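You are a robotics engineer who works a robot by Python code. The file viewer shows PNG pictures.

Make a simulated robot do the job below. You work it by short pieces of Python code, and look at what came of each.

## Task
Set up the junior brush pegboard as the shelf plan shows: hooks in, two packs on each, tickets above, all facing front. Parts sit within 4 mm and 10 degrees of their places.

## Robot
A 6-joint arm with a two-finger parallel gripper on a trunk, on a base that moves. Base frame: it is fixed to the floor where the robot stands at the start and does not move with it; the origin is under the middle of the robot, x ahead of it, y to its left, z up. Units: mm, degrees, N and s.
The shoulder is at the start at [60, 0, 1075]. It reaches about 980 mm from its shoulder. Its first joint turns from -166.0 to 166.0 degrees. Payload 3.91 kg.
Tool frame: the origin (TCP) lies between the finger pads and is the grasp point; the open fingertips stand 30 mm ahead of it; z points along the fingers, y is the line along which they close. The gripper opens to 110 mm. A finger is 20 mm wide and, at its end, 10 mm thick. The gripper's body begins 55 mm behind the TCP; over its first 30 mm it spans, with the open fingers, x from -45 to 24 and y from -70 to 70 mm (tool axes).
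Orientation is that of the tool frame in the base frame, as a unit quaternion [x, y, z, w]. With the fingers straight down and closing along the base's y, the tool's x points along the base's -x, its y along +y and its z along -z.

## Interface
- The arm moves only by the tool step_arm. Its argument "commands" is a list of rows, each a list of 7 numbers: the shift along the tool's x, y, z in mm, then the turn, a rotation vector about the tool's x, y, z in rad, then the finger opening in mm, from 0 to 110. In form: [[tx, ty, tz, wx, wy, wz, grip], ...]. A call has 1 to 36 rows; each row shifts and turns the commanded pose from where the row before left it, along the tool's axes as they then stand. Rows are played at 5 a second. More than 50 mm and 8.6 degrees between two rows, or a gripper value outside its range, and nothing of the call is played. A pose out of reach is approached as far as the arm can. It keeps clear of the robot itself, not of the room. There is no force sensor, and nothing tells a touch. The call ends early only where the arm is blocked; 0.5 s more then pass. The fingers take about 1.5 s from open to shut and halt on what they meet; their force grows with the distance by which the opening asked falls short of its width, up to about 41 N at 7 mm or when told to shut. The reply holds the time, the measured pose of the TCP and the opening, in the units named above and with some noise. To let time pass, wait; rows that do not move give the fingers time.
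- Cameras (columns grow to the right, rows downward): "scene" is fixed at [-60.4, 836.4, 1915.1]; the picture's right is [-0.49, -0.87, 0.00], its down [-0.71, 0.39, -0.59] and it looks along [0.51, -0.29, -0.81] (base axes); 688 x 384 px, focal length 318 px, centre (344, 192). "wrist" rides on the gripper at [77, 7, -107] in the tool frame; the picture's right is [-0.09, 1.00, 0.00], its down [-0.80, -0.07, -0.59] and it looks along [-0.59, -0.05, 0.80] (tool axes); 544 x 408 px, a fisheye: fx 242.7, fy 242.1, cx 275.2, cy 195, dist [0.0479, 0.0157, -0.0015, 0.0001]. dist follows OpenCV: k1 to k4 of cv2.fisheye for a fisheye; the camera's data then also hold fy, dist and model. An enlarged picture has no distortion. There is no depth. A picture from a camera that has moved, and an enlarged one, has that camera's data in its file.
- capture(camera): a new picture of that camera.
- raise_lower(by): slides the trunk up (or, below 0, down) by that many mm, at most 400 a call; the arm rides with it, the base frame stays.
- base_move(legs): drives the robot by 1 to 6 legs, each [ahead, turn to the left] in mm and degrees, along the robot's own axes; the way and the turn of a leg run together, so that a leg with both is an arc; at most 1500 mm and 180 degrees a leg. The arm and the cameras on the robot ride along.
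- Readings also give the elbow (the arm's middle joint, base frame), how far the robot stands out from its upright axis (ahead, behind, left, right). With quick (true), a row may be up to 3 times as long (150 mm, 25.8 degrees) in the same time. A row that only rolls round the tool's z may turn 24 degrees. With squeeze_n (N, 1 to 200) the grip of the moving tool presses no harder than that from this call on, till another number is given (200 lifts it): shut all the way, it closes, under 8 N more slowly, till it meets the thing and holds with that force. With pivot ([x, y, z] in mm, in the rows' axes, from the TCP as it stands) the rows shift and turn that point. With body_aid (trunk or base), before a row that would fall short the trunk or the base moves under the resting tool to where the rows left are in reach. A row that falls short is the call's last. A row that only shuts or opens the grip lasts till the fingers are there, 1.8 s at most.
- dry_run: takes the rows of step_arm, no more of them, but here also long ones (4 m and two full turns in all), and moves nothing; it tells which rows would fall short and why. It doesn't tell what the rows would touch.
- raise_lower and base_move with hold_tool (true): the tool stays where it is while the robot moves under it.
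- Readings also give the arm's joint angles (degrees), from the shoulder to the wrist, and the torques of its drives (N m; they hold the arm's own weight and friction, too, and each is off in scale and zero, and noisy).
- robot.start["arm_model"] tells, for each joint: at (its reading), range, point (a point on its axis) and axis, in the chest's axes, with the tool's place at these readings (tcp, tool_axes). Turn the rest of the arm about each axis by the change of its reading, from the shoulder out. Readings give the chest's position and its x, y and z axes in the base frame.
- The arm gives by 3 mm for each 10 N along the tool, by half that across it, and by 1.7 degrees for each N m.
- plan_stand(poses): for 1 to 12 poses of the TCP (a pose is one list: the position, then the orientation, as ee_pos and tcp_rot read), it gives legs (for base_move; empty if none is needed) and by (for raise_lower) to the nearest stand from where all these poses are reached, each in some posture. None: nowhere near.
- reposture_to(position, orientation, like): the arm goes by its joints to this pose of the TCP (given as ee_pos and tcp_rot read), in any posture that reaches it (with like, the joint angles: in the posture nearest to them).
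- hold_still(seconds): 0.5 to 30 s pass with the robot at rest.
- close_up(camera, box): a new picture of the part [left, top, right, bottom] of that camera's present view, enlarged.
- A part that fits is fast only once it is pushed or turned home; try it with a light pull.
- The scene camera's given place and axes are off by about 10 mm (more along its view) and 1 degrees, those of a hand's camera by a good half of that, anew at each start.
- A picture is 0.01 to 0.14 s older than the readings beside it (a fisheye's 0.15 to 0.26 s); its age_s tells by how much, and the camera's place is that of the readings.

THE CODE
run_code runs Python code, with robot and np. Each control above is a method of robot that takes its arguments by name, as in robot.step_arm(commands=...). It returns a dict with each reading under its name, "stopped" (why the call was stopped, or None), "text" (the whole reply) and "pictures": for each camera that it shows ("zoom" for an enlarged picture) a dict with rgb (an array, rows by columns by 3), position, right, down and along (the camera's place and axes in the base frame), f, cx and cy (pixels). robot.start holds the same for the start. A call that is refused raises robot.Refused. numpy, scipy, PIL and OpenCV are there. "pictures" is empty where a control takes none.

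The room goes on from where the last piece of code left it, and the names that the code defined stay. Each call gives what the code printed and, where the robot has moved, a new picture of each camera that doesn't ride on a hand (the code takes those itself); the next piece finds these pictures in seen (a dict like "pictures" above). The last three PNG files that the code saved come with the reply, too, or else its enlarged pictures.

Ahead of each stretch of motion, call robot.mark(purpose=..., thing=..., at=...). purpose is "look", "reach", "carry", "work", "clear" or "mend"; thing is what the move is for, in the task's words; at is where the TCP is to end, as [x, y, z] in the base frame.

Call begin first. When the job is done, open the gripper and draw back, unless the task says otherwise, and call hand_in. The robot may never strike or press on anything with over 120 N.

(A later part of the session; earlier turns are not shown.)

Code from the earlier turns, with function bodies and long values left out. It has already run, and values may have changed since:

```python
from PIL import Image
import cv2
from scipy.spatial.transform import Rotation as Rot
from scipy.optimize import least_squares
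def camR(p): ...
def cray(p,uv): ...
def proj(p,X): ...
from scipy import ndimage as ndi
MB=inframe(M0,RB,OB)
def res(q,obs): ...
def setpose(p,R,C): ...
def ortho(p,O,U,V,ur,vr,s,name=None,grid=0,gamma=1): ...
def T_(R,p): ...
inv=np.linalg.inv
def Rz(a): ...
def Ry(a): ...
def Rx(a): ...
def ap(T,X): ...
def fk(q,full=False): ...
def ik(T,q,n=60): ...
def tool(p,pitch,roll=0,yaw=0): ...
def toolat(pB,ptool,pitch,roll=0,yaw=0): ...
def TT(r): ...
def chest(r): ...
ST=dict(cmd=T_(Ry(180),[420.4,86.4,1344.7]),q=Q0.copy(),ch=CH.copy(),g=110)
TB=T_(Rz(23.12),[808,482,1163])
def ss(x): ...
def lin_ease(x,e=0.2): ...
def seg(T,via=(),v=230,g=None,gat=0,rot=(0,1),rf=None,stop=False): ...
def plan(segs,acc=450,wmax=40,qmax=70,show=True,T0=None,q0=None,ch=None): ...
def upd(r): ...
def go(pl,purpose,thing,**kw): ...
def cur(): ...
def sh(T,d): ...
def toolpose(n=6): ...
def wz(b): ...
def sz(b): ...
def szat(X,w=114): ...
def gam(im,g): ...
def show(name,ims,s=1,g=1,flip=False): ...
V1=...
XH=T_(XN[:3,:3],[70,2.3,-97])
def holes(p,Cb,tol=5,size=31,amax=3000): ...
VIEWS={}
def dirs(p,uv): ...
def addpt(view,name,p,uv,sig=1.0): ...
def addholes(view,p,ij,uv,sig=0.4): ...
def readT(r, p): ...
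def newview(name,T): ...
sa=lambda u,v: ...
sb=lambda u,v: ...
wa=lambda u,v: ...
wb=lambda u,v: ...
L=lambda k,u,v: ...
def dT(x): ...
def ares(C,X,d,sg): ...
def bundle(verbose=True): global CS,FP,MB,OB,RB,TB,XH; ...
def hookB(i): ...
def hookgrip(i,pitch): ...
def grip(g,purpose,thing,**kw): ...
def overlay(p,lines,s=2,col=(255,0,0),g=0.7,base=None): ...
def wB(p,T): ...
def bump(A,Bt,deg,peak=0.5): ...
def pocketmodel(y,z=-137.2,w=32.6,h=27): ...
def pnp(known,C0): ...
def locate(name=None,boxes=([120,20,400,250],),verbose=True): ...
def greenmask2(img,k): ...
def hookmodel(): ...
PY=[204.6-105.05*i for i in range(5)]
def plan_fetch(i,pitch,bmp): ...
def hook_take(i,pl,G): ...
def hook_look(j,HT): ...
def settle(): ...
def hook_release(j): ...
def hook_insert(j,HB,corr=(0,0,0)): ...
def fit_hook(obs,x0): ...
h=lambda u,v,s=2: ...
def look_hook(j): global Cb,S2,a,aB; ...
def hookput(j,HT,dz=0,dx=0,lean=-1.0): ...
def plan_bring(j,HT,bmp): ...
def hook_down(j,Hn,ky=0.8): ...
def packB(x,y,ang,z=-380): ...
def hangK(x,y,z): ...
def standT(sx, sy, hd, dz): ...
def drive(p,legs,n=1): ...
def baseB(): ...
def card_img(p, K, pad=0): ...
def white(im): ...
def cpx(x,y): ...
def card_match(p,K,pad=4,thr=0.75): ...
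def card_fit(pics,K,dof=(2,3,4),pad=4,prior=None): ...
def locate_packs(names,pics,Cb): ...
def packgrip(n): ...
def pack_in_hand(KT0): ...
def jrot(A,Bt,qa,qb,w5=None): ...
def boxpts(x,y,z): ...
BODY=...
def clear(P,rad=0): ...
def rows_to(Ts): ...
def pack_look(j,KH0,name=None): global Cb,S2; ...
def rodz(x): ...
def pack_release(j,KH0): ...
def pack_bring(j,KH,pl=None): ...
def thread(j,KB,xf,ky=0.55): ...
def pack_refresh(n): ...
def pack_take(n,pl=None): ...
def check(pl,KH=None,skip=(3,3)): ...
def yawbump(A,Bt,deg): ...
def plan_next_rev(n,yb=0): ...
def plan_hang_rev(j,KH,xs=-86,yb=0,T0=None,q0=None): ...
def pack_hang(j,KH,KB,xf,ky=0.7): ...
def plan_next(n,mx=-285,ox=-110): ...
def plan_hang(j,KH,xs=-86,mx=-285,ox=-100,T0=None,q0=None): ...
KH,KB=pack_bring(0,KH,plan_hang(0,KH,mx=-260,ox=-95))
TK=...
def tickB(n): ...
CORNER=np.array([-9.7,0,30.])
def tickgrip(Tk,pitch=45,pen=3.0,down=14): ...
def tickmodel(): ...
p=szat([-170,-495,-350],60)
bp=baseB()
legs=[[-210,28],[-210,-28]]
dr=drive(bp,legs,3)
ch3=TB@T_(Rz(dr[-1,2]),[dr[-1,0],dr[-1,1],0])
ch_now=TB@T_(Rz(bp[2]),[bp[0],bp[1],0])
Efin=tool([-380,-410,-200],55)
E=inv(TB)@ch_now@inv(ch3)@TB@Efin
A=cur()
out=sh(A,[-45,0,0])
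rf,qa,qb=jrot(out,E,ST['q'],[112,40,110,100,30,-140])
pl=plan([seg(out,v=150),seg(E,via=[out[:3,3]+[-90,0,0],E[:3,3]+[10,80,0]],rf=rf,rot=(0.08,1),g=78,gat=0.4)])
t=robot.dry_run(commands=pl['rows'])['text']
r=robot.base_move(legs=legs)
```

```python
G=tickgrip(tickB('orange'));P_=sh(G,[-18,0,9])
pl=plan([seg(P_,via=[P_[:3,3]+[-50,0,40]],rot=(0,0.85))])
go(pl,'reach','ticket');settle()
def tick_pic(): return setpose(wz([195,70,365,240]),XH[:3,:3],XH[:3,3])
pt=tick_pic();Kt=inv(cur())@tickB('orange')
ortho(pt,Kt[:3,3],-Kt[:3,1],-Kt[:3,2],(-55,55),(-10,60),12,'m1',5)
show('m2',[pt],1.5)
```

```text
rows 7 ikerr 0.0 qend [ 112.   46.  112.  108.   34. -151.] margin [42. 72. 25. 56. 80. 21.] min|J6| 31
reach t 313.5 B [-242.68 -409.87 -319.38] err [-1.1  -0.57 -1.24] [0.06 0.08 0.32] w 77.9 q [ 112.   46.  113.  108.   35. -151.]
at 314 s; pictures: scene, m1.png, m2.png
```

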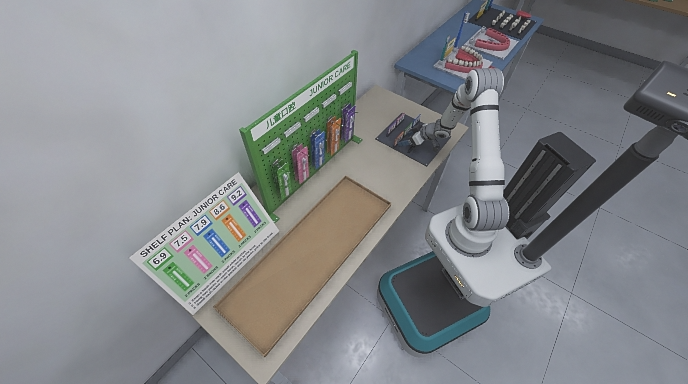

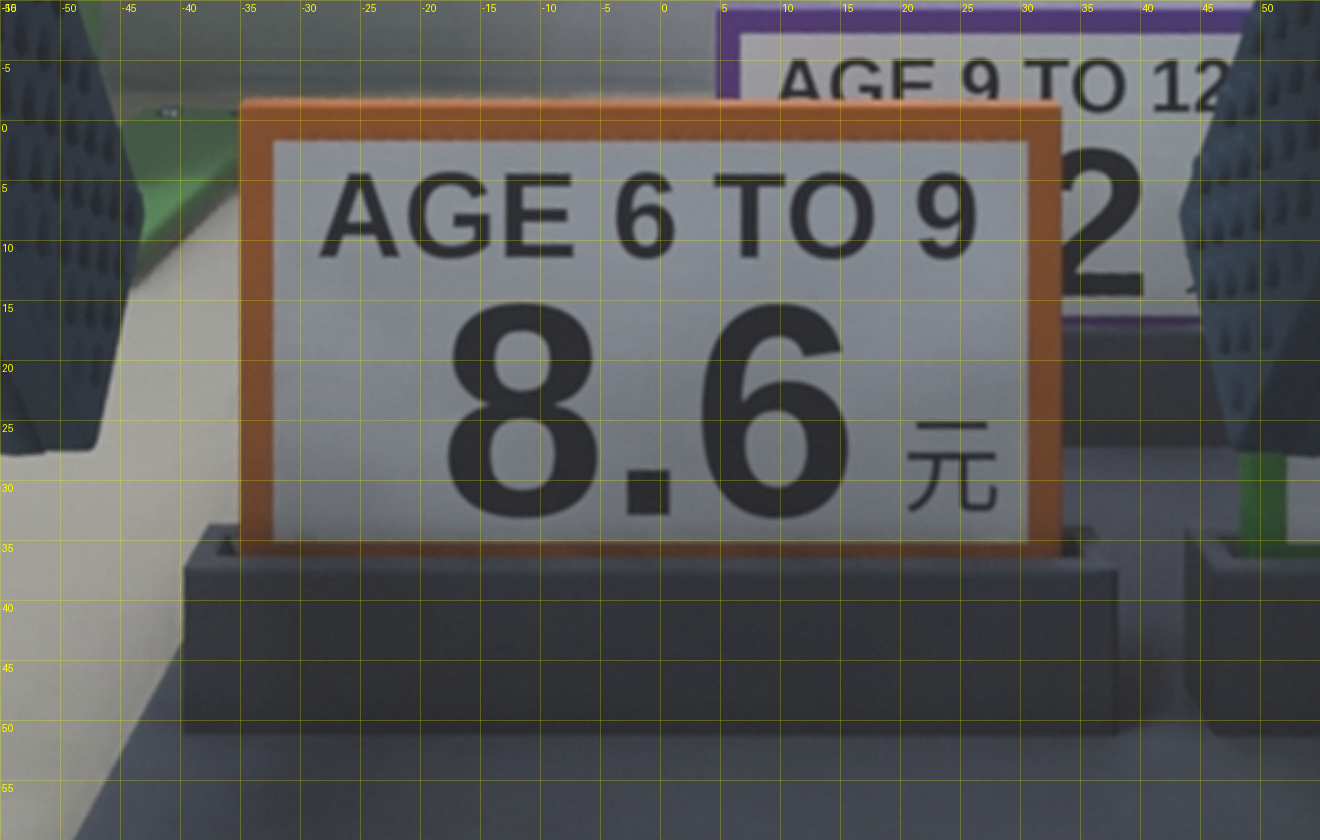

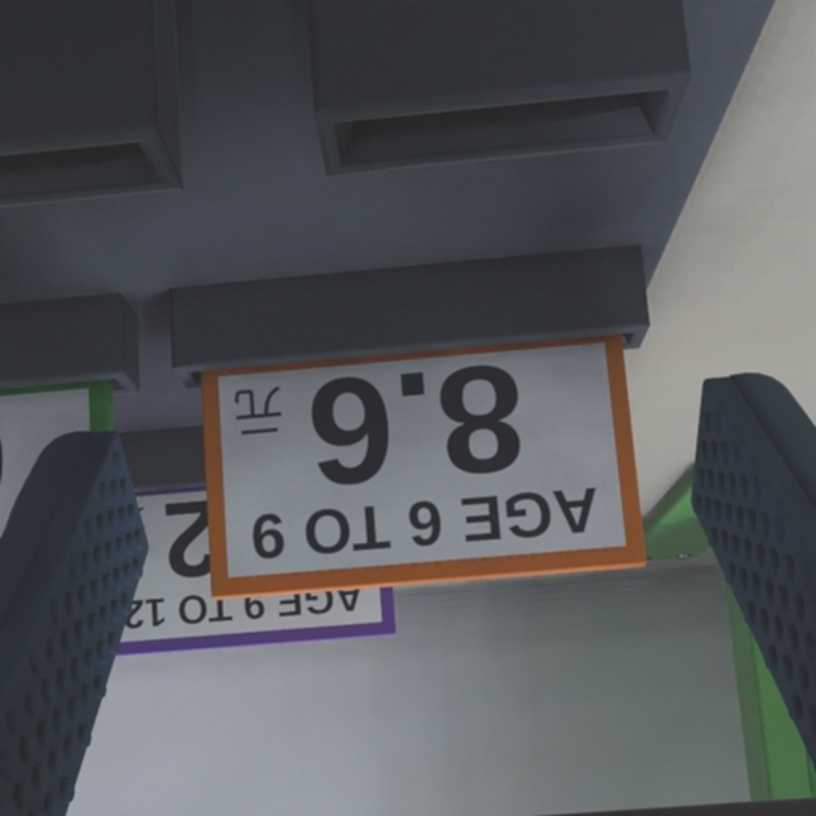

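```python
Cw=VIEWS['w1']['C'];v1=setpose(V1['b'],Cw[:3,:3],Cw[:3,3]);Tk=tickB('green')
i1=ortho(v1,Tk[:3,3],(0,-1,0),(0,0,-1),(-45,45),(-6,45),10,'m1',5)
i2=ortho(MB,Tk[:3,3],(0,-1,0),(0,0,-1),(-45,45),(-6,45),10,'m2',5)
Image.fromarray(ST['W']['rgb']).resize((1088,816),Image.LANCZOS).save('w.png')
ST['Tm']=ST['cmd'].copy();Cb=locate(None,boxes=([360,120,540,290],))
```

```text
holes 41 rms 0.14 tool seen - read [-3.8  -0.76  1.52] [-0.04  0.32  0.2 ]
at 314 s; pictures: m1.png, m2.png, w.png
```

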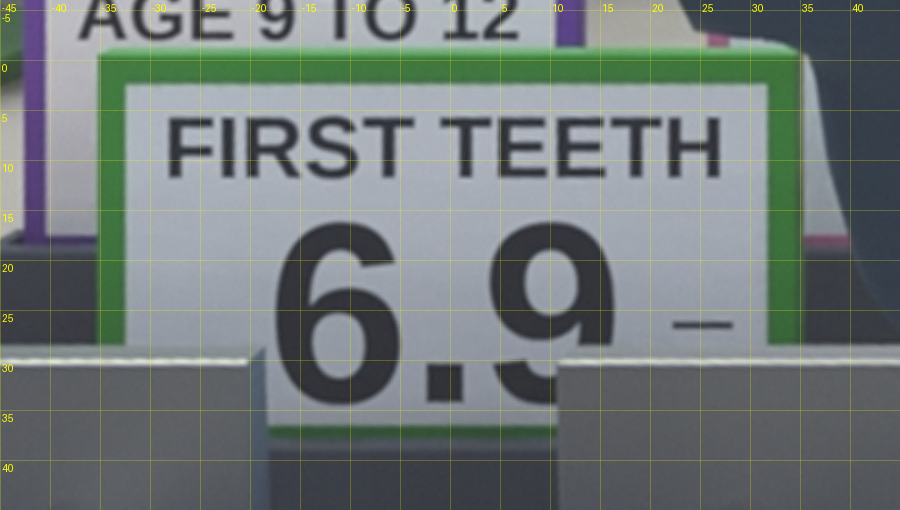

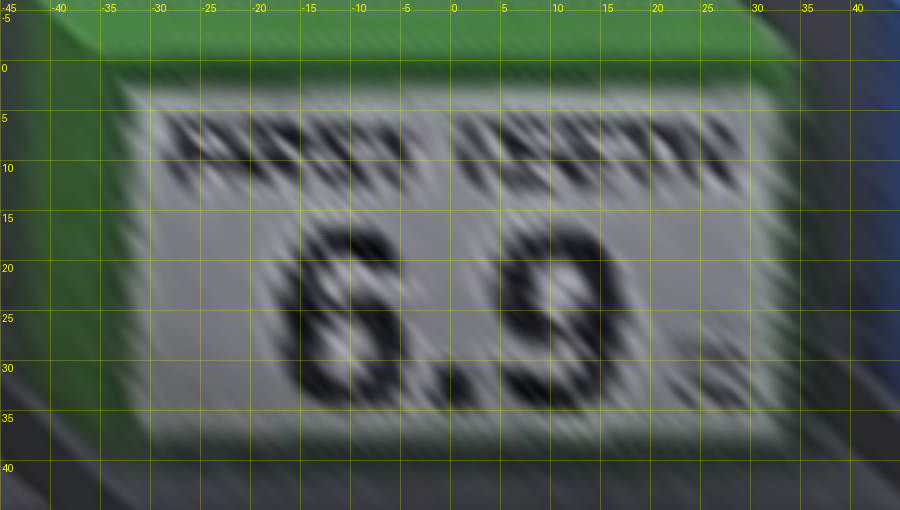

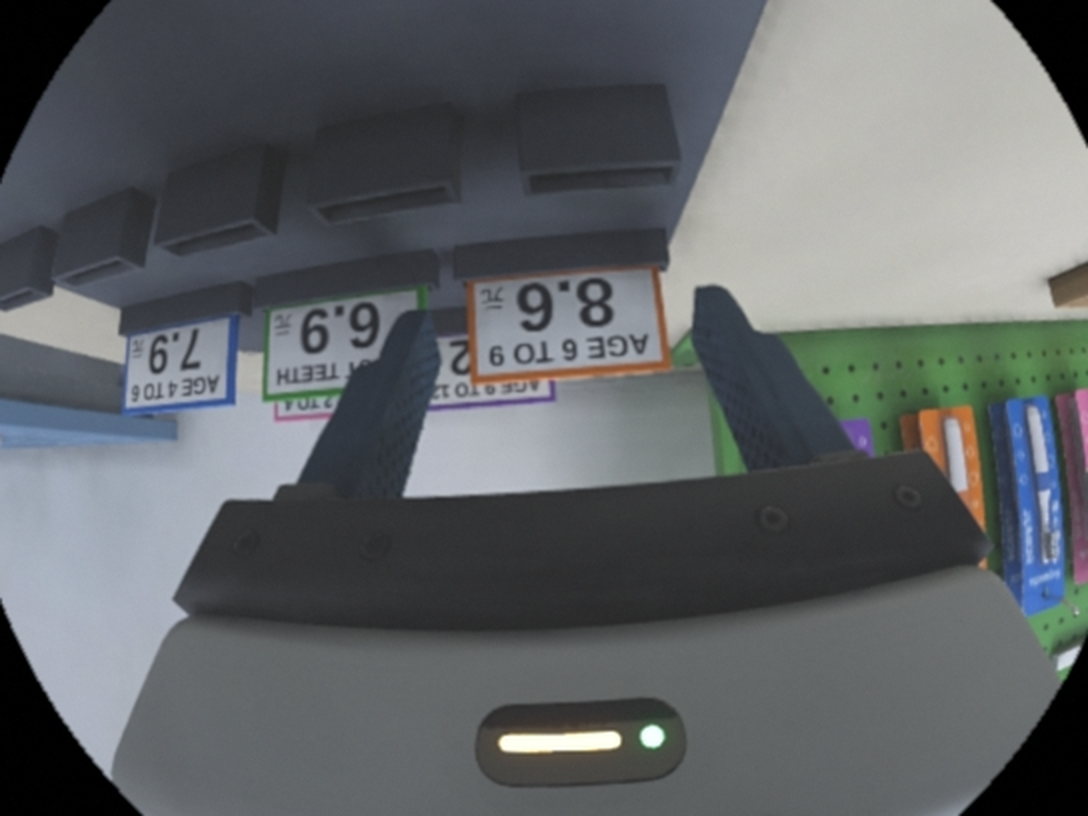

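```python
FW,FT,FB=32.2,-3.0,-37.3
def tick_edges(p,K,rng=2.0):
    out=[];ts=np.arange(-rng,rng+0.01,0.1)
    samples=[(np.array([0,y,FT]),np.array([0,0,-1.])) for y in np.linspace(-28,28,15)]+[(np.array([0,y,FB]),np.array([0,0,1.])) for y in np.linspace(-28,28,15)]
    samples+=[(np.array([0,s*FW,z]),np.array([0,-s,0.])) for s in(1,-1) for z in np.linspace(-6,-34,12)]
    img=p['rgb'].astype(np.float32)
    for X,n in samples:
        tg=np.cross(n,[1,0,0]);pts=(X+ts[:,None,None]*n+np.linspace(-1,1,5)[None,:,None]*tg).reshape(-1,3)
        m=(proj(p,ap(K,pts))-0.5).astype(np.float32).reshape(len(ts),5,2)
        c=cv2.remap(img,m[...,0],m[...,1],cv2.INTER_LINEAR).mean(1).min(1)
        g=np.gradient(ndi.gaussian_filter1d(c,1.5));i=g.argmax()
        if g[i]<2 or i<3 or i>len(ts)-4:continue
        w=np.clip(g[i-3:i+4]-0.3*g[i],0,None);t=(ts[i-3:i+4]*w).sum()/w.sum()
        out.append((X,n,cray(p,proj(p,ap(K,X+t*n))[0])))
    return out
def tick_fit(p,K0,sig_rot=1.0):
    K=K0.copy();Cc=T_(camR(p),p['position']);piv=T_(np.eye(3),[0,0,-20])
    for rng in(2.6,1.2,0.9):
        E=tick_edges(p,K,rng);X=np.array([e[0] for e in E]);N=np.array([e[1] for e in E]);D=np.array([e[2] for e in E])
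        def f(x):
            Kx=K0@piv@dT(x)@inv(piv);M=inv(Kx)@Cc;d=D@M[:3,:3].T;o=M[:3,3];P=o+d*(-o[0]/d[:,:1])
            return np.r_[((P-X)*N).sum(1)/0.05,x[:3]/sig_rot]
        s=least_squares(f,np.zeros(6),loss='soft_l1');K=K0@piv@dT(s.x)@inv(piv)
    print('ticket fit: turn',s.x[:3],'shift',s.x[3:],'n',len(E),'rms %.3f'%(0.05*np.sqrt(np.mean(s.fun[:-3]**2))))
    return K
Kt2=tick_fit(pt,Kt)
print('ticket in B by holes',(Cb@inv(XH)@Kt2)[:3,3])
print('tool in B by ticket',(tickB('orange')@inv(Kt2))[:3,3]-cur()[:3,3])
```

```text
ticket fit: turn [ 0.02  0.01 -0.26] shift [3.68 0.79 0.59] n 54 rms 0.004
ticket in B by holes [-201.68 -409.13 -325.63]
tool in B by ticket [-3.68 -0.97 -0.6 ]
at 314 s; pictures: none, as the robot has not moved
```

```python
ST['cmd']=TB@sh(cur(),[-3.5,-0.8,-0.4])
HTD=inv(tickgrip(np.eye(4)))
def tick_report(K):
    c=ap(inv(K),CORNER);print('pad corner beyond back face %.2f, side %.2f, below top %.1f'%(c[0]-3,c[1],-c[2]),'turn',np.degrees(Rot.from_matrix(HTD[:3,:3].T@K[:3,:3]).as_rotvec()));return c
go(plan([seg(G,v=50)]),'reach','ticket');settle()
pt=tick_pic();Kt=tick_fit(pt,HTD);c=tick_report(Kt)
show('m1',[pt],1.5);S2=szat([-205,-409,-345],45);show('m2',[S2],1.8,0.8)
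```

```text
rows 3 ikerr 0.0 qend [ 110.   48.  110.  109.   33. -150.] margin [52. 70. 34. 55. 81. 21.] min|J6| 33
reach t 315.0 B [-222.04 -408.79 -328.98] err [ 1.53  0.51 -1.84] [ 0.04 -0.02  0.32] w 77.9 q [ 110.   48.  110.  109.   34. -150.]
ticket fit: turn [-0.01 -0.01 -0.4 ] shift [-0.3  -0.11  0.08] n 54 rms 0.006
pad corner beyond back face 3.30, side 0.16, below top 14.1 turn [-0.01 -0.01 -0.4 ]
at 316 s; pictures: scene, m1.png, m2.png
```

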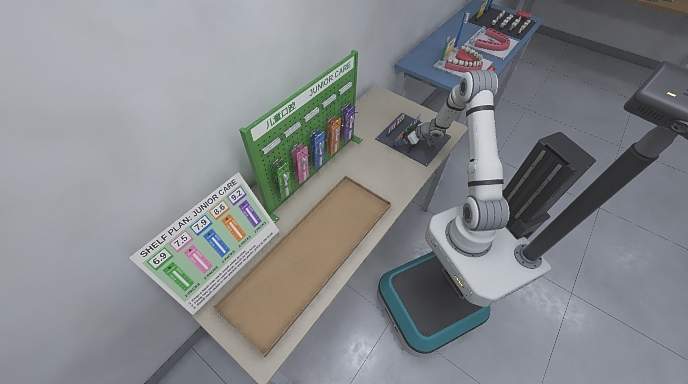

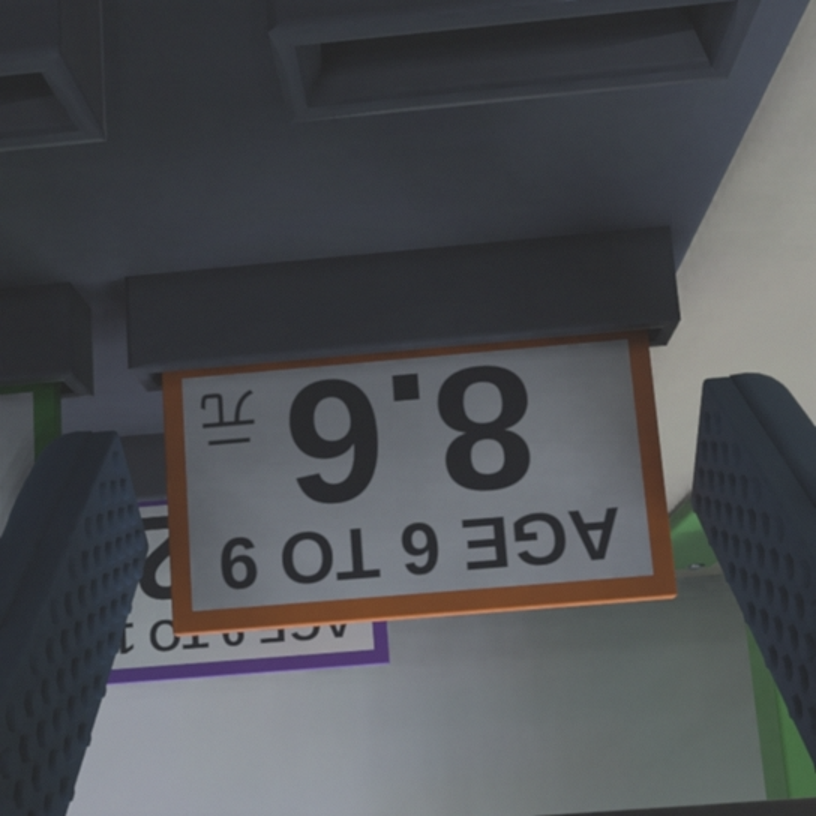

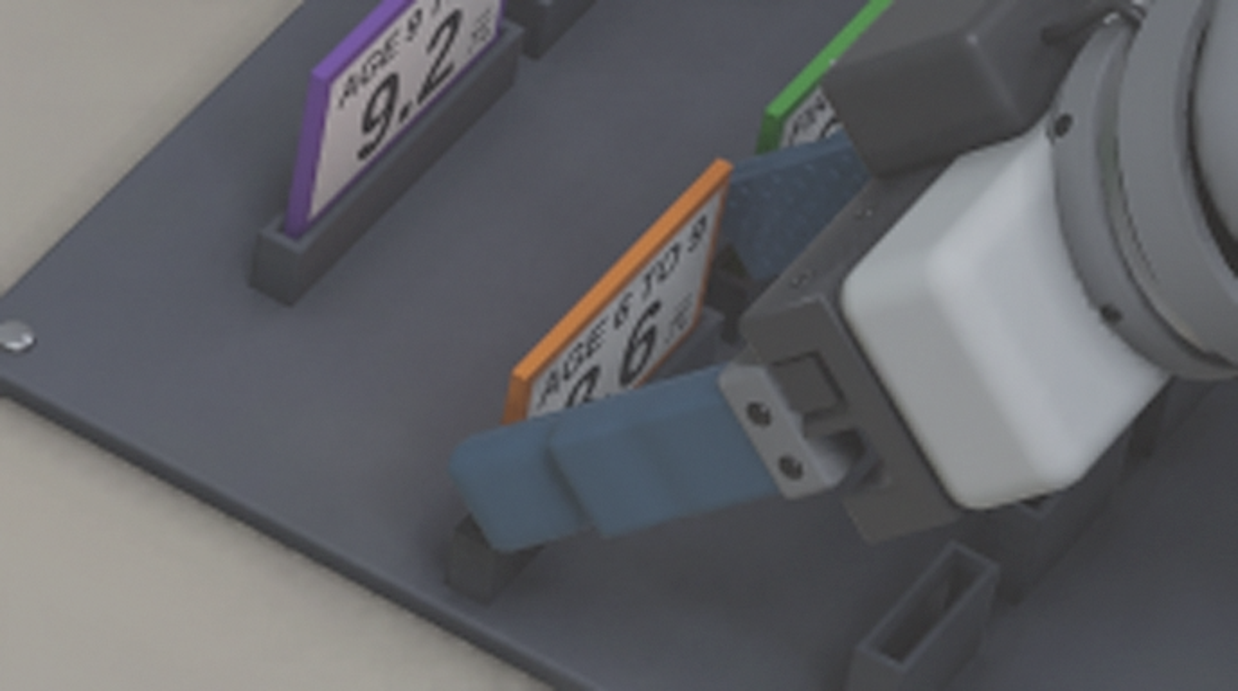

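```python
r=grip(0,'reach','ticket',squeeze_n=20)
pt=tick_pic();Kt=tick_fit(pt,Kt);c=tick_report(Kt);show('m1',[pt],1.2)
TH=52.0
def tickput(j,Kt,zb,xb,lean=-3): 
    T=T_(Ry(lean),[0,0,0]);T[:3,3]=np.array([xb,PY[j]+0.3,zb])-T[:3,:3]@[0,0,-TH];return T@inv(Kt)
TICK=boxpts([0,3],[-35,35],[0,-52])
def check_t(pl,Kt,skip):
    out=[]
    for T in pl['Ts'][skip[0]:len(pl['Ts'])-skip[1]]:
        P=np.r_[ap(T,BODY),ap(T,boxpts([-10,10],[-52,52],[30,0]))]
        if Kt is not None:P=np.r_[P,ap(T@Kt,TICK)]
        out.append(np.minimum(clear(P),clear(ap(T,[[0,0,-205]]),75)))
    print('clear table,hooks,board,plan,tickets',np.min(out,0).round(0));return np.min(out,0)
def plan_tick(j,Kt,bmp):
    up=sh(cur(),[0,0,24]);E=tickput(j,Kt,-22.5,-7.4);E0=sh(E,[-2,0,10]);my=(up[1,3]+E[1,3])/2
    pl=plan([seg(up,v=60),seg(E0,via=[up[:3,3]+[0,0,170],[-190,my-60,40],E0[:3,3]+[-70,-5,40],E0[:3,3]+[-12,0,22]],rf=bump(up,E,bmp,0.45),rot=(0,0.9)),seg(E,v=30)])
    check_t(pl,Kt,(5,4));return pl
for b_ in(0,8,15):pl=plan_tick(3,Kt,b_)
```

```text
grip 69.2 None err [ 2.29  1.28 -0.14]
ticket fit: turn [-0.07  0.05  0.03] shift [-0.17  0.09  0.1 ] n 54 rms 0.010
pad corner beyond back face 3.47, side 0.06, below top 14.2 turn [-0.07  0.03 -0.37]
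rows 19 ikerr 0.0 qend [ 70.  19.  93.  17.  20. -22.] margin [54. 70. 34. 55. 82. 22.] min|J6| 20
clear table,hooks,board,plan,tickets [ 85.  76.  31. 407.  51.]
rows 19 ikerr 0.0 qend [ 70.  19.  93.  17.  20. -22.] margin [54. 70. 35. 55. 82. 22.] min|J6| 20
clear table,hooks,board,plan,tickets [ 90.  78.  34. 410.  56.]
rows 20 ikerr 0.0 qend [ 70.  19.  93.  17.  20. -22.] margin [54. 70. 35. 55. 80. 22.] min|J6| 20
clear table,hooks,board,plan,tickets [ 89.  80.  35. 411.  55.]
at 317 s; pictures: scene, m1.png
```

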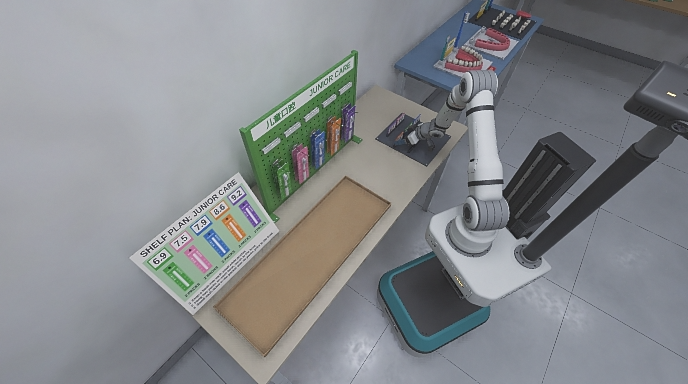

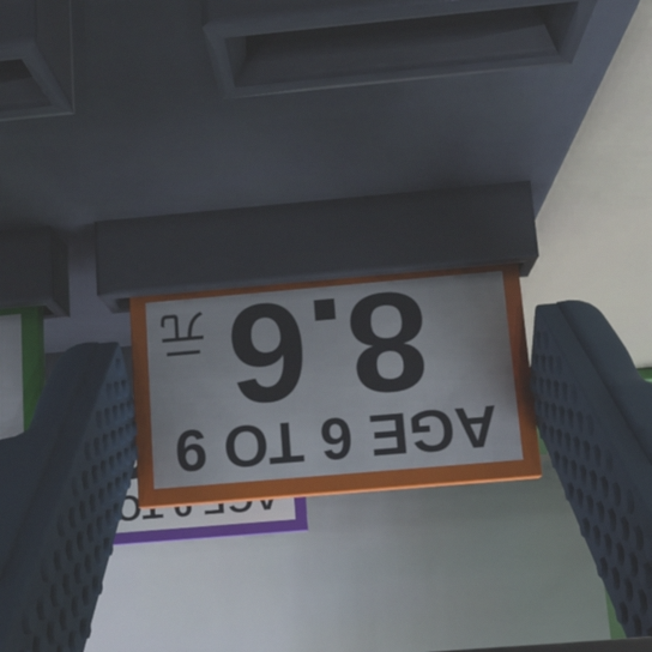

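```python
def plan_tick(j,Kt,bmp,dx=0,dz=0):
    up=sh(cur(),[0,0,24]);E=tickput(j,Kt,-22.5+dz,-7.4+dx);E0=sh(E,[-2,0,10]);my=(up[1,3]+E[1,3])/2
    pl=plan([seg(up,v=60),seg(E0,via=[up[:3,3]+[0,0,170],[-190,my-60,40],E0[:3,3]+[-70,-5,40],E0[:3,3]+[-12,0,22]],rf=bump(up,E,bmp,0.45),rot=(0,0.9)),seg(E,v=30)])
    c=check_t(pl,Kt,(5,4));assert c.min()>15
    t=robot.dry_run(commands=pl['rows'])['text'];assert t.startswith('every'),t
    return pl
def tick_look(j,Kt0):
    global Cb,S2,pt
    settle();Cb=locate(None,boxes=([150,10,400,150],));pt=tick_pic();Kt=tick_fit(pt,Kt0);Tt=Cb@inv(XH);KB=Tt@Kt
    print('ticket bottom front',ap(KB,[0,0,-TH]),'pocket y',PY[j]+0.3,'tilt',np.degrees(Rot.from_matrix(KB[:3,:3]).as_rotvec()),'pad corner x %.1f'%ap(Tt,CORNER)[0],ST['r']['joint torques'])
    ln=[ap(KB,l) for l in tickmodel()]+pocketmodel(PY[j]+0.3,-27.7,77,16.5)
    S2=szat([-8,PY[j],-5],55);overlay(setpose(pt,Cb[:3,:3],Cb[:3,3]),ln,1.7).save('m1.png');overlay(S2,ln,1.8).save('m2.png');return Kt,KB
def tickmodel():
    f=np.array([[0,35,0],[0,-35,0],[0,-35,-TH],[0,35,-TH],[0,35,0]]);return [f,f+[3,0,0]]
go(plan_tick(3,Kt,0,-4,4),'carry','ticket')
Kt,KB=tick_look(3,Kt)
```

```text
rows 19 ikerr 0.0 qend [ 70.  19.  94.  17.  21. -22.] margin [54. 70. 34. 55. 82. 22.] min|J6| 21
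clear table,hooks,board,plan,tickets [ 85.  78.  35. 409.  51.]
carry t 320.8 B [ -33.33 -110.41   33.92] err [ 2.38 -0.02  1.47] [0.07 0.06 0.11] w 69.2 q [ 70.  19.  94.  18.  21. -22.]
holes 103 rms 0.25 tool seen - read [ 1.65 -0.24  0.31] [ 0.03 -0.02  0.1 ]
ticket fit: turn [ 0.05 -0.07  0.15] shift [-0.03 -0.01 -0.04] n 54 rms 0.004
ticket bottom front [  -9.72 -110.4   -18.22] pocket y -110.24999999999999 tilt [ 0.08 -3.09  0.26] pad corner x -5.3 [0.07, -19.08, 0.51, -7.7, 0.2, -0.78, 0.03]
at 321 s; pictures: scene, m1.png, m2.png
```

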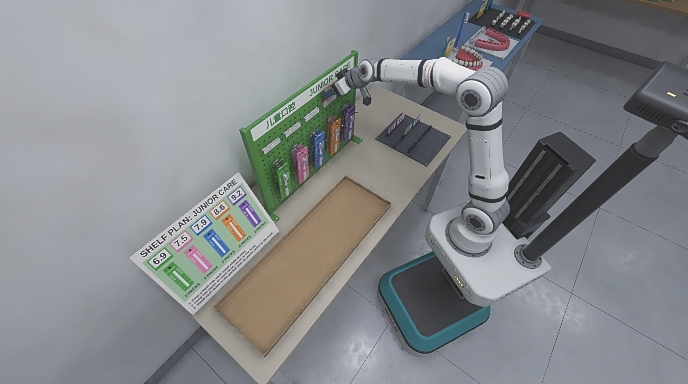

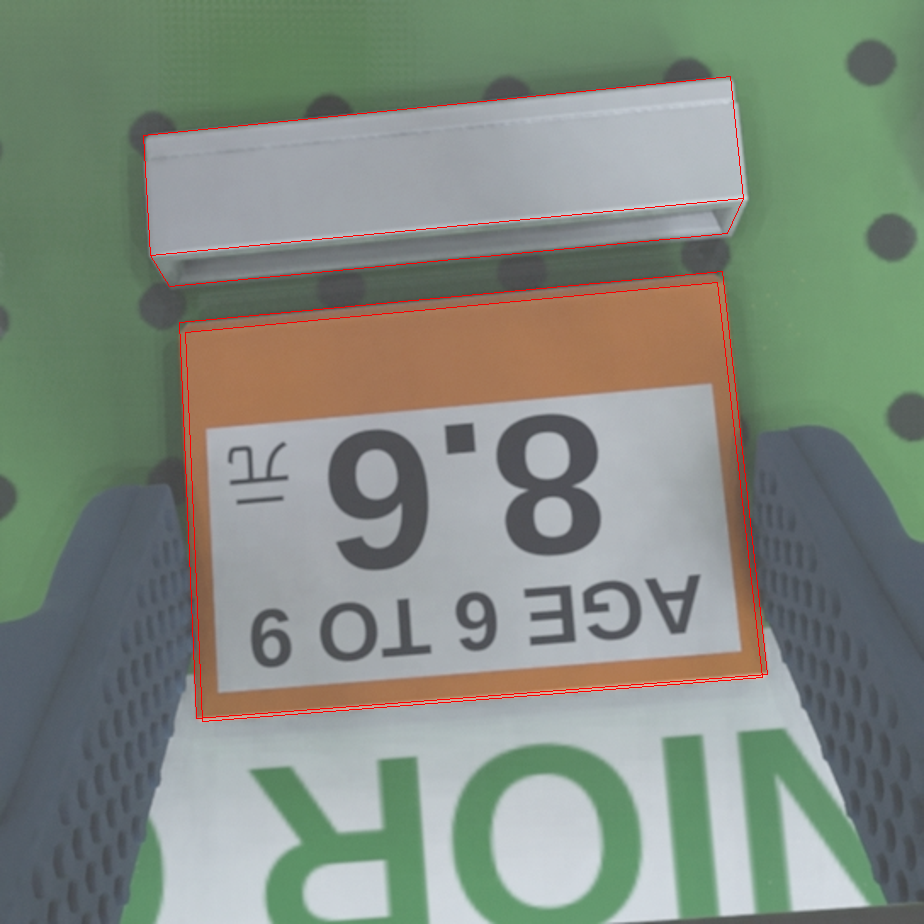

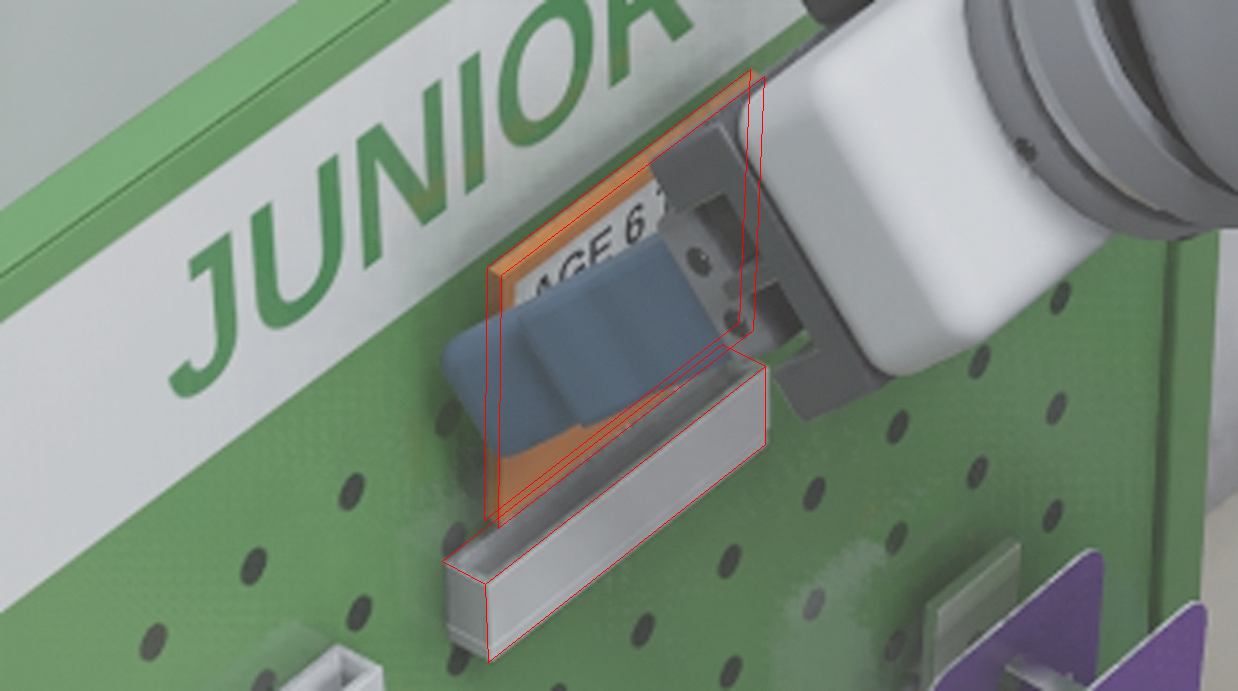

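```python
def tick_down(j,KB,ky=0.7):
    b=ap(KB,[0,0,-TH]);A=cur();y=b[1]+ky*(PY[j]+0.35-b[1])
    P=lambda x,z: sh(A,np.array([x,y,z])-b)
    m=P(-6.75,-26.0)
    go(plan([seg(m,via=[P(-6.9,min(b[2]-1,-22))[:3,3]],v=20),seg(P(-6.1,-40.3),v=25)],acc=200),'carry','ticket')
tick_down(3,KB)
Kt,KB=tick_look(3,Kt)
```

```text
rows 6 ikerr 0.0 qend [ 70.  20.  95.  20.  18. -24.] margin [ 94.  98.  52. 144.  94. 148.] min|J6| 18
carry t 322.9 B [ -29.19 -109.33   11.02] err [2.9  0.92 0.65] [-0.11 -0.01 -0.09] w 69.2 q [ 70.  20.  95.  20.  18. -24.]
holes 96 rms 0.23 tool seen - read [1.1  0.75 1.38] [-0.   -0.14 -0.07]
ticket fit: turn [-0.   -0.02  0.01] shift [ 0.01 -0.01 -0.  ] n 54 rms 0.004
ticket bottom front [  -6.52 -109.38  -39.18] pocket y -110.24999999999999 tilt [ 0.04 -3.23  0.09] pad corner x -2.2 [-0.63, -18.95, 0.03, -6.39, 0.16, -0.27, -0.05]
at 323 s; pictures: scene, m1.png, m2.png
```

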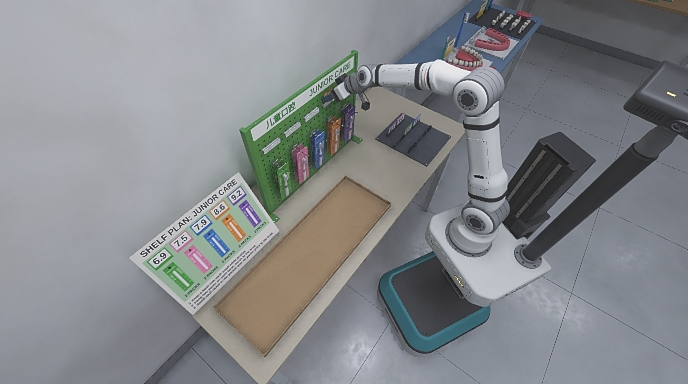

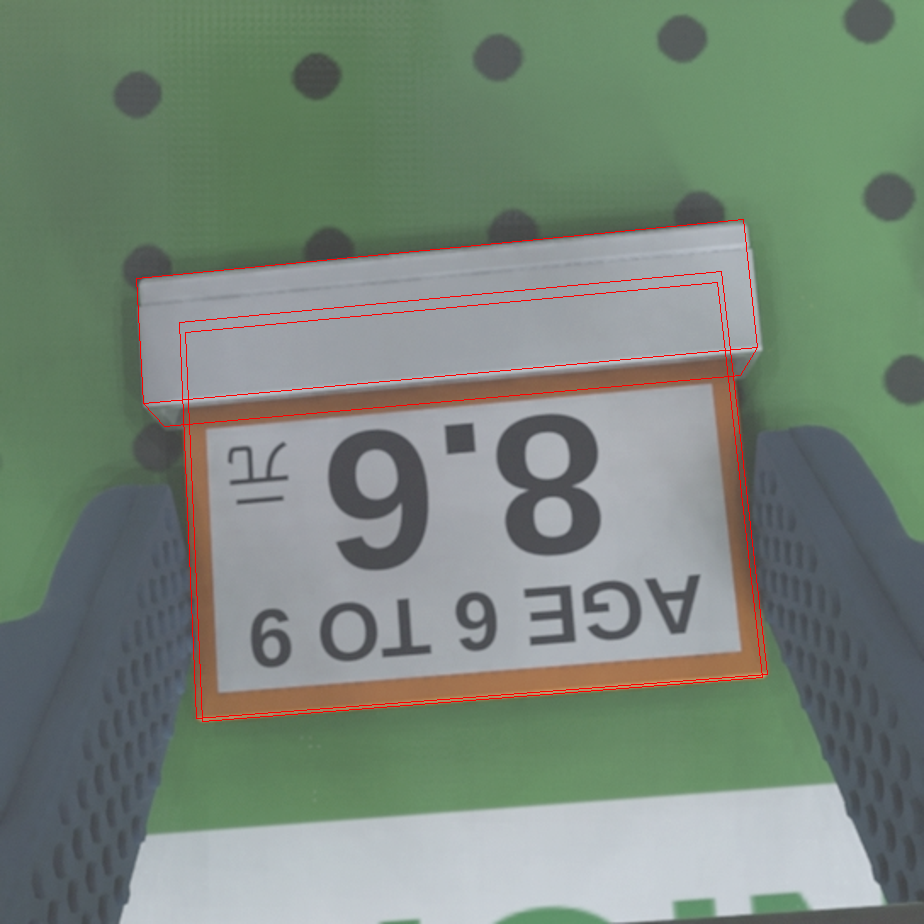

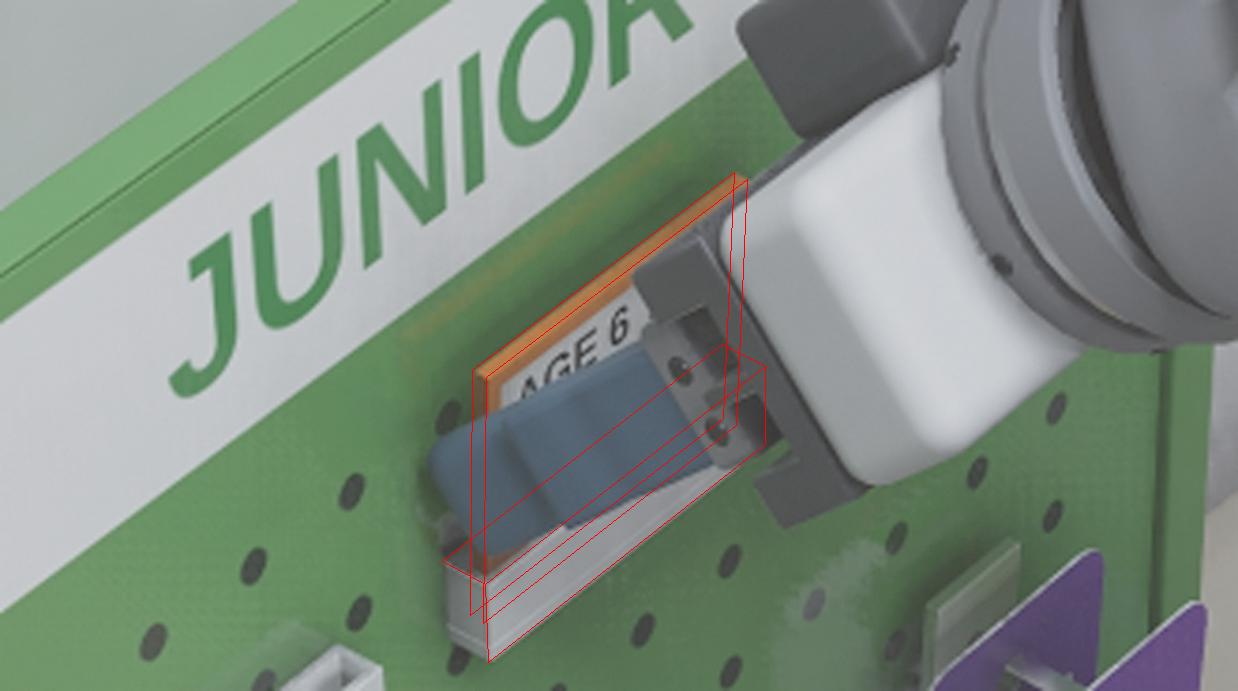

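```python
def tick_release(j,Kt):
    grip(78,'clear','ticket');return tick_look(j,sh(Kt,Kt[:3,:3]@[0,0,-1.0]))
K_,KB=tick_release(3,Kt)
print('centre',ap(KB,[1.5,0,-26]))
```

```text
grip 77.9 None err [1.32 1.04 0.15]
holes 99 rms 0.26 tool seen - read [0.31 1.02 0.43] [-0.   -0.14 -0.08]
ticket fit: turn [-0.05 -0.71 -0.1 ] shift [ 0.51 -0.3   0.99] n 54 rms 0.005
ticket bottom front [  -6.4  -109.44  -40.09] pocket y -110.24999999999999 tilt [-0.01 -3.94 -0.02] pad corner x -3.0 [-0.32, -19.3, 0.26, -7.66, 0.19, -0.71, 0.0]
centre [  -6.7  -109.44  -14.05]
at 325 s; pictures: scene, m1.png, m2.png
```

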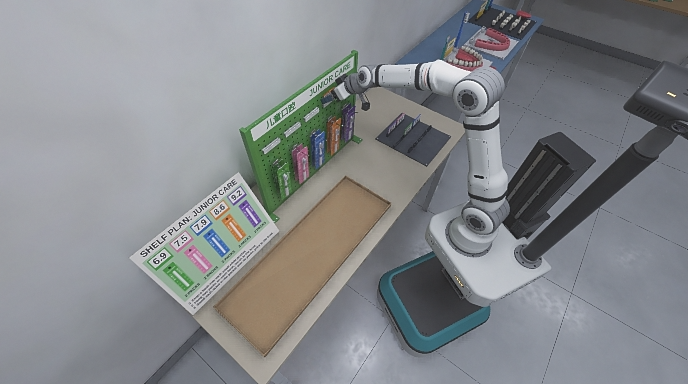

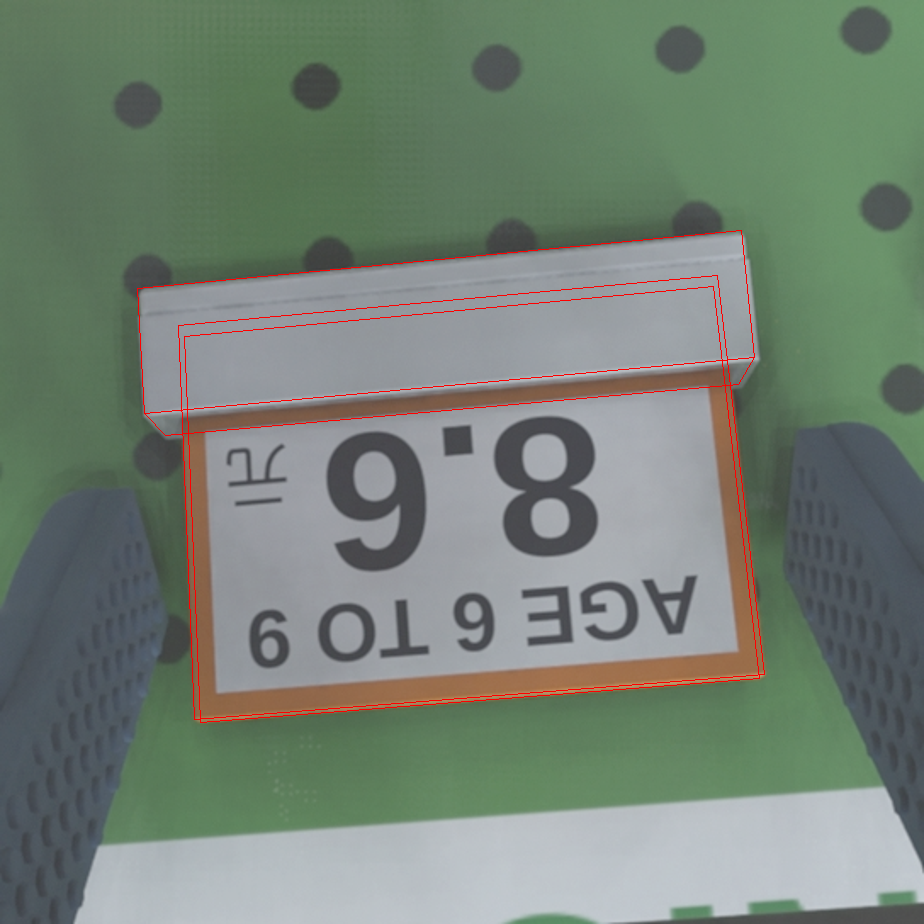

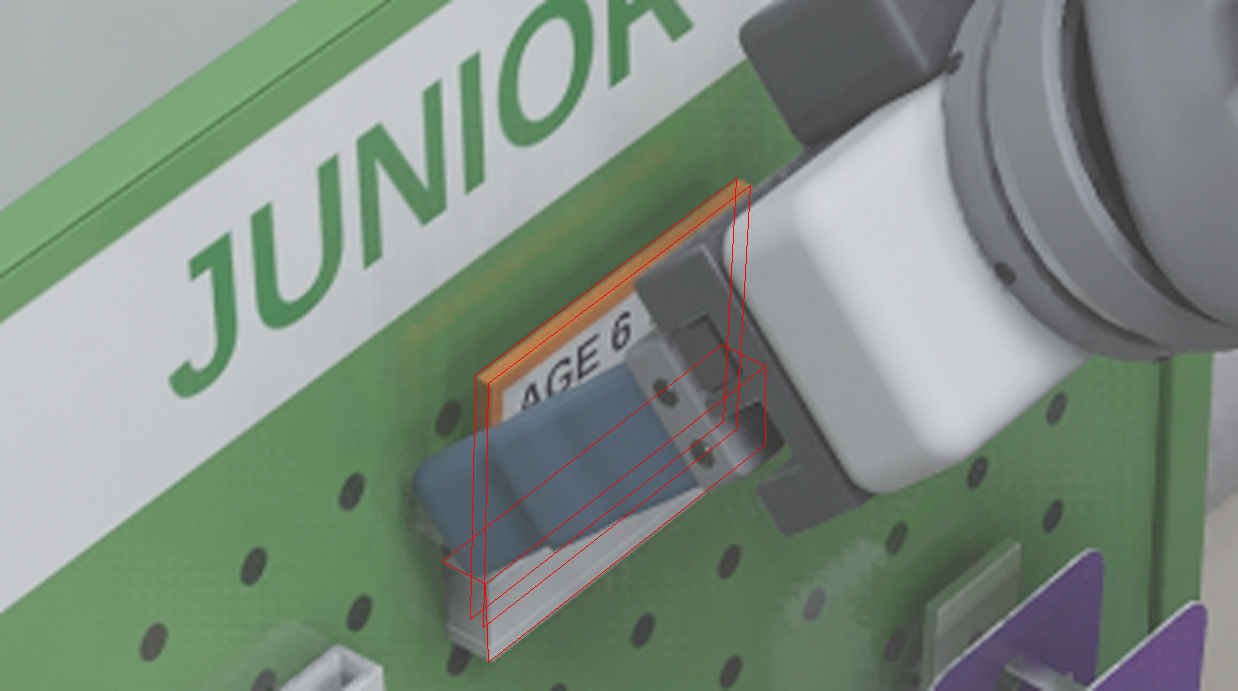

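```python
def tick_take(n,bmp=0):
    A=cur();G=tickgrip(tickB(n));P_=sh(G,[-18,0,9]);out=sh(A,[-25,0,8]);my=(A[1,3]+G[1,3])/2
    pl=plan([seg(out,v=110),seg(P_,via=[out[:3,3]+[-90,0,28],[-200,my-40,-10],P_[:3,3]+[-70,0,100]],rf=bump(out,P_,bmp,0.5),rot=(0.05,0.92))])
    c=check_t(pl,None,(3,4));assert c[:4].min()>15 and np.abs(pl['Qs'][:,4]).min()>13
    t=robot.dry_run(commands=pl['rows'])['text'];assert t.startswith('every'),t
    go(pl,'reach','ticket');settle()
    pt=tick_pic();K0=inv(cur())@tickB(n);Kt=tick_fit(pt,K0);show('m3',[pt],1)
    d=(cur()@Kt@T_(np.eye(3),[0,0,-14]))[:3,3]-ap(tickB(n),[0,0,-14]);print('offset',d);assert np.abs(d).max()<3
    go(plan([seg(sh(G,d*[0.9,0.7,0.7]+[-0.2,0,0]),v=50)]),'reach','ticket')
    r=grip(0,'reach','ticket',squeeze_n=20);assert 67.5<r['gripper_width']<71
    Kt=tick_fit(tick_pic(),HTD);c=tick_report(Kt);assert 1.6<c[0]-3<4.4
    return Kt
Kt=tick_take('green')
go(plan_tick(0,Kt,0,-1.8,1),'carry','ticket')
Kt,KB=tick_look(0,Kt)
```

```text
rows 17 ikerr 0.0 qend [ 118.   51.   99.   90.   35. -135.] margin [45. 67. 31. 74. 79. 37.] min|J6| 18
clear table,hooks,board,plan,tickets [125. 103.  50. 389.  91.]
reach t 328.4 B [-238.84 -494.15 -318.58] err [ 2.78  1.15 -0.44] [-0.24 -0.08  0.32] w 77.9 q [ 118.   51.   99.   90.   35. -136.]
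ticket fit: turn [ 0.25 -0.14 -0.23] shift [-0.76 -0.49  0.31] n 54 rms 0.006
offset [-0.77 -0.52  0.31]
rows 3 ikerr 0.0 qend [ 116.   53.   96.   90.   35. -134.] margin [46. 65. 48. 74. 80. 37.] min|J6| 35
reach t 329.9 B [-222.41 -495.31 -326.78] err [2.11 0.35 0.15] [-0.3  -0.06  0.18] w 77.9 q [ 116.   53.   96.   91.   35. -135.]
grip 69.0 None err [ 2.18 -0.   -0.05]
ticket fit: turn [ 0.22 -0.16 -0.32] shift [-0.15 -0.03  0.36] n 54 rms 0.010
pad corner beyond back face 3.16, side 0.08, below top 14.4 turn [ 0.22 -0.16 -0.32]
rows 27 ikerr 0.0 qend [ 37.  26.  83. -37.  32.  50.] margin [48. 65. 28. 74. 80. 38.] min|J6| 13
clear table,hooks,board,plan,tickets [ 89.  76.  29. 147.  55.]
carry t 336.7 B [-31.75 204.5   29.22] err [ 2.02 -0.38 -0.13] [ 0.14  0.17 -0.06] w 69.0 q [ 37.  26.  82. -37.  32.  50.]
holes 88 rms 0.22 tool seen - read [ 0.76  1.01 -0.2 ] [ 0.03  0.1  -0.11]
ticket fit: turn [0.04 0.04 0.12] shift [-0.08  0.02 -0.13] n 54 rms 0.005
ticket bottom front [ -8.62 205.93 -21.88] pocket y 204.9 tilt [ 0.06 -2.86  0.02] pad corner x -4.3 [-0.13, -22.13, 0.57, -7.89, -0.25, -0.55, -0.01]
at 337 s; pictures: scene, m3.png, m1.png, m2.png
```

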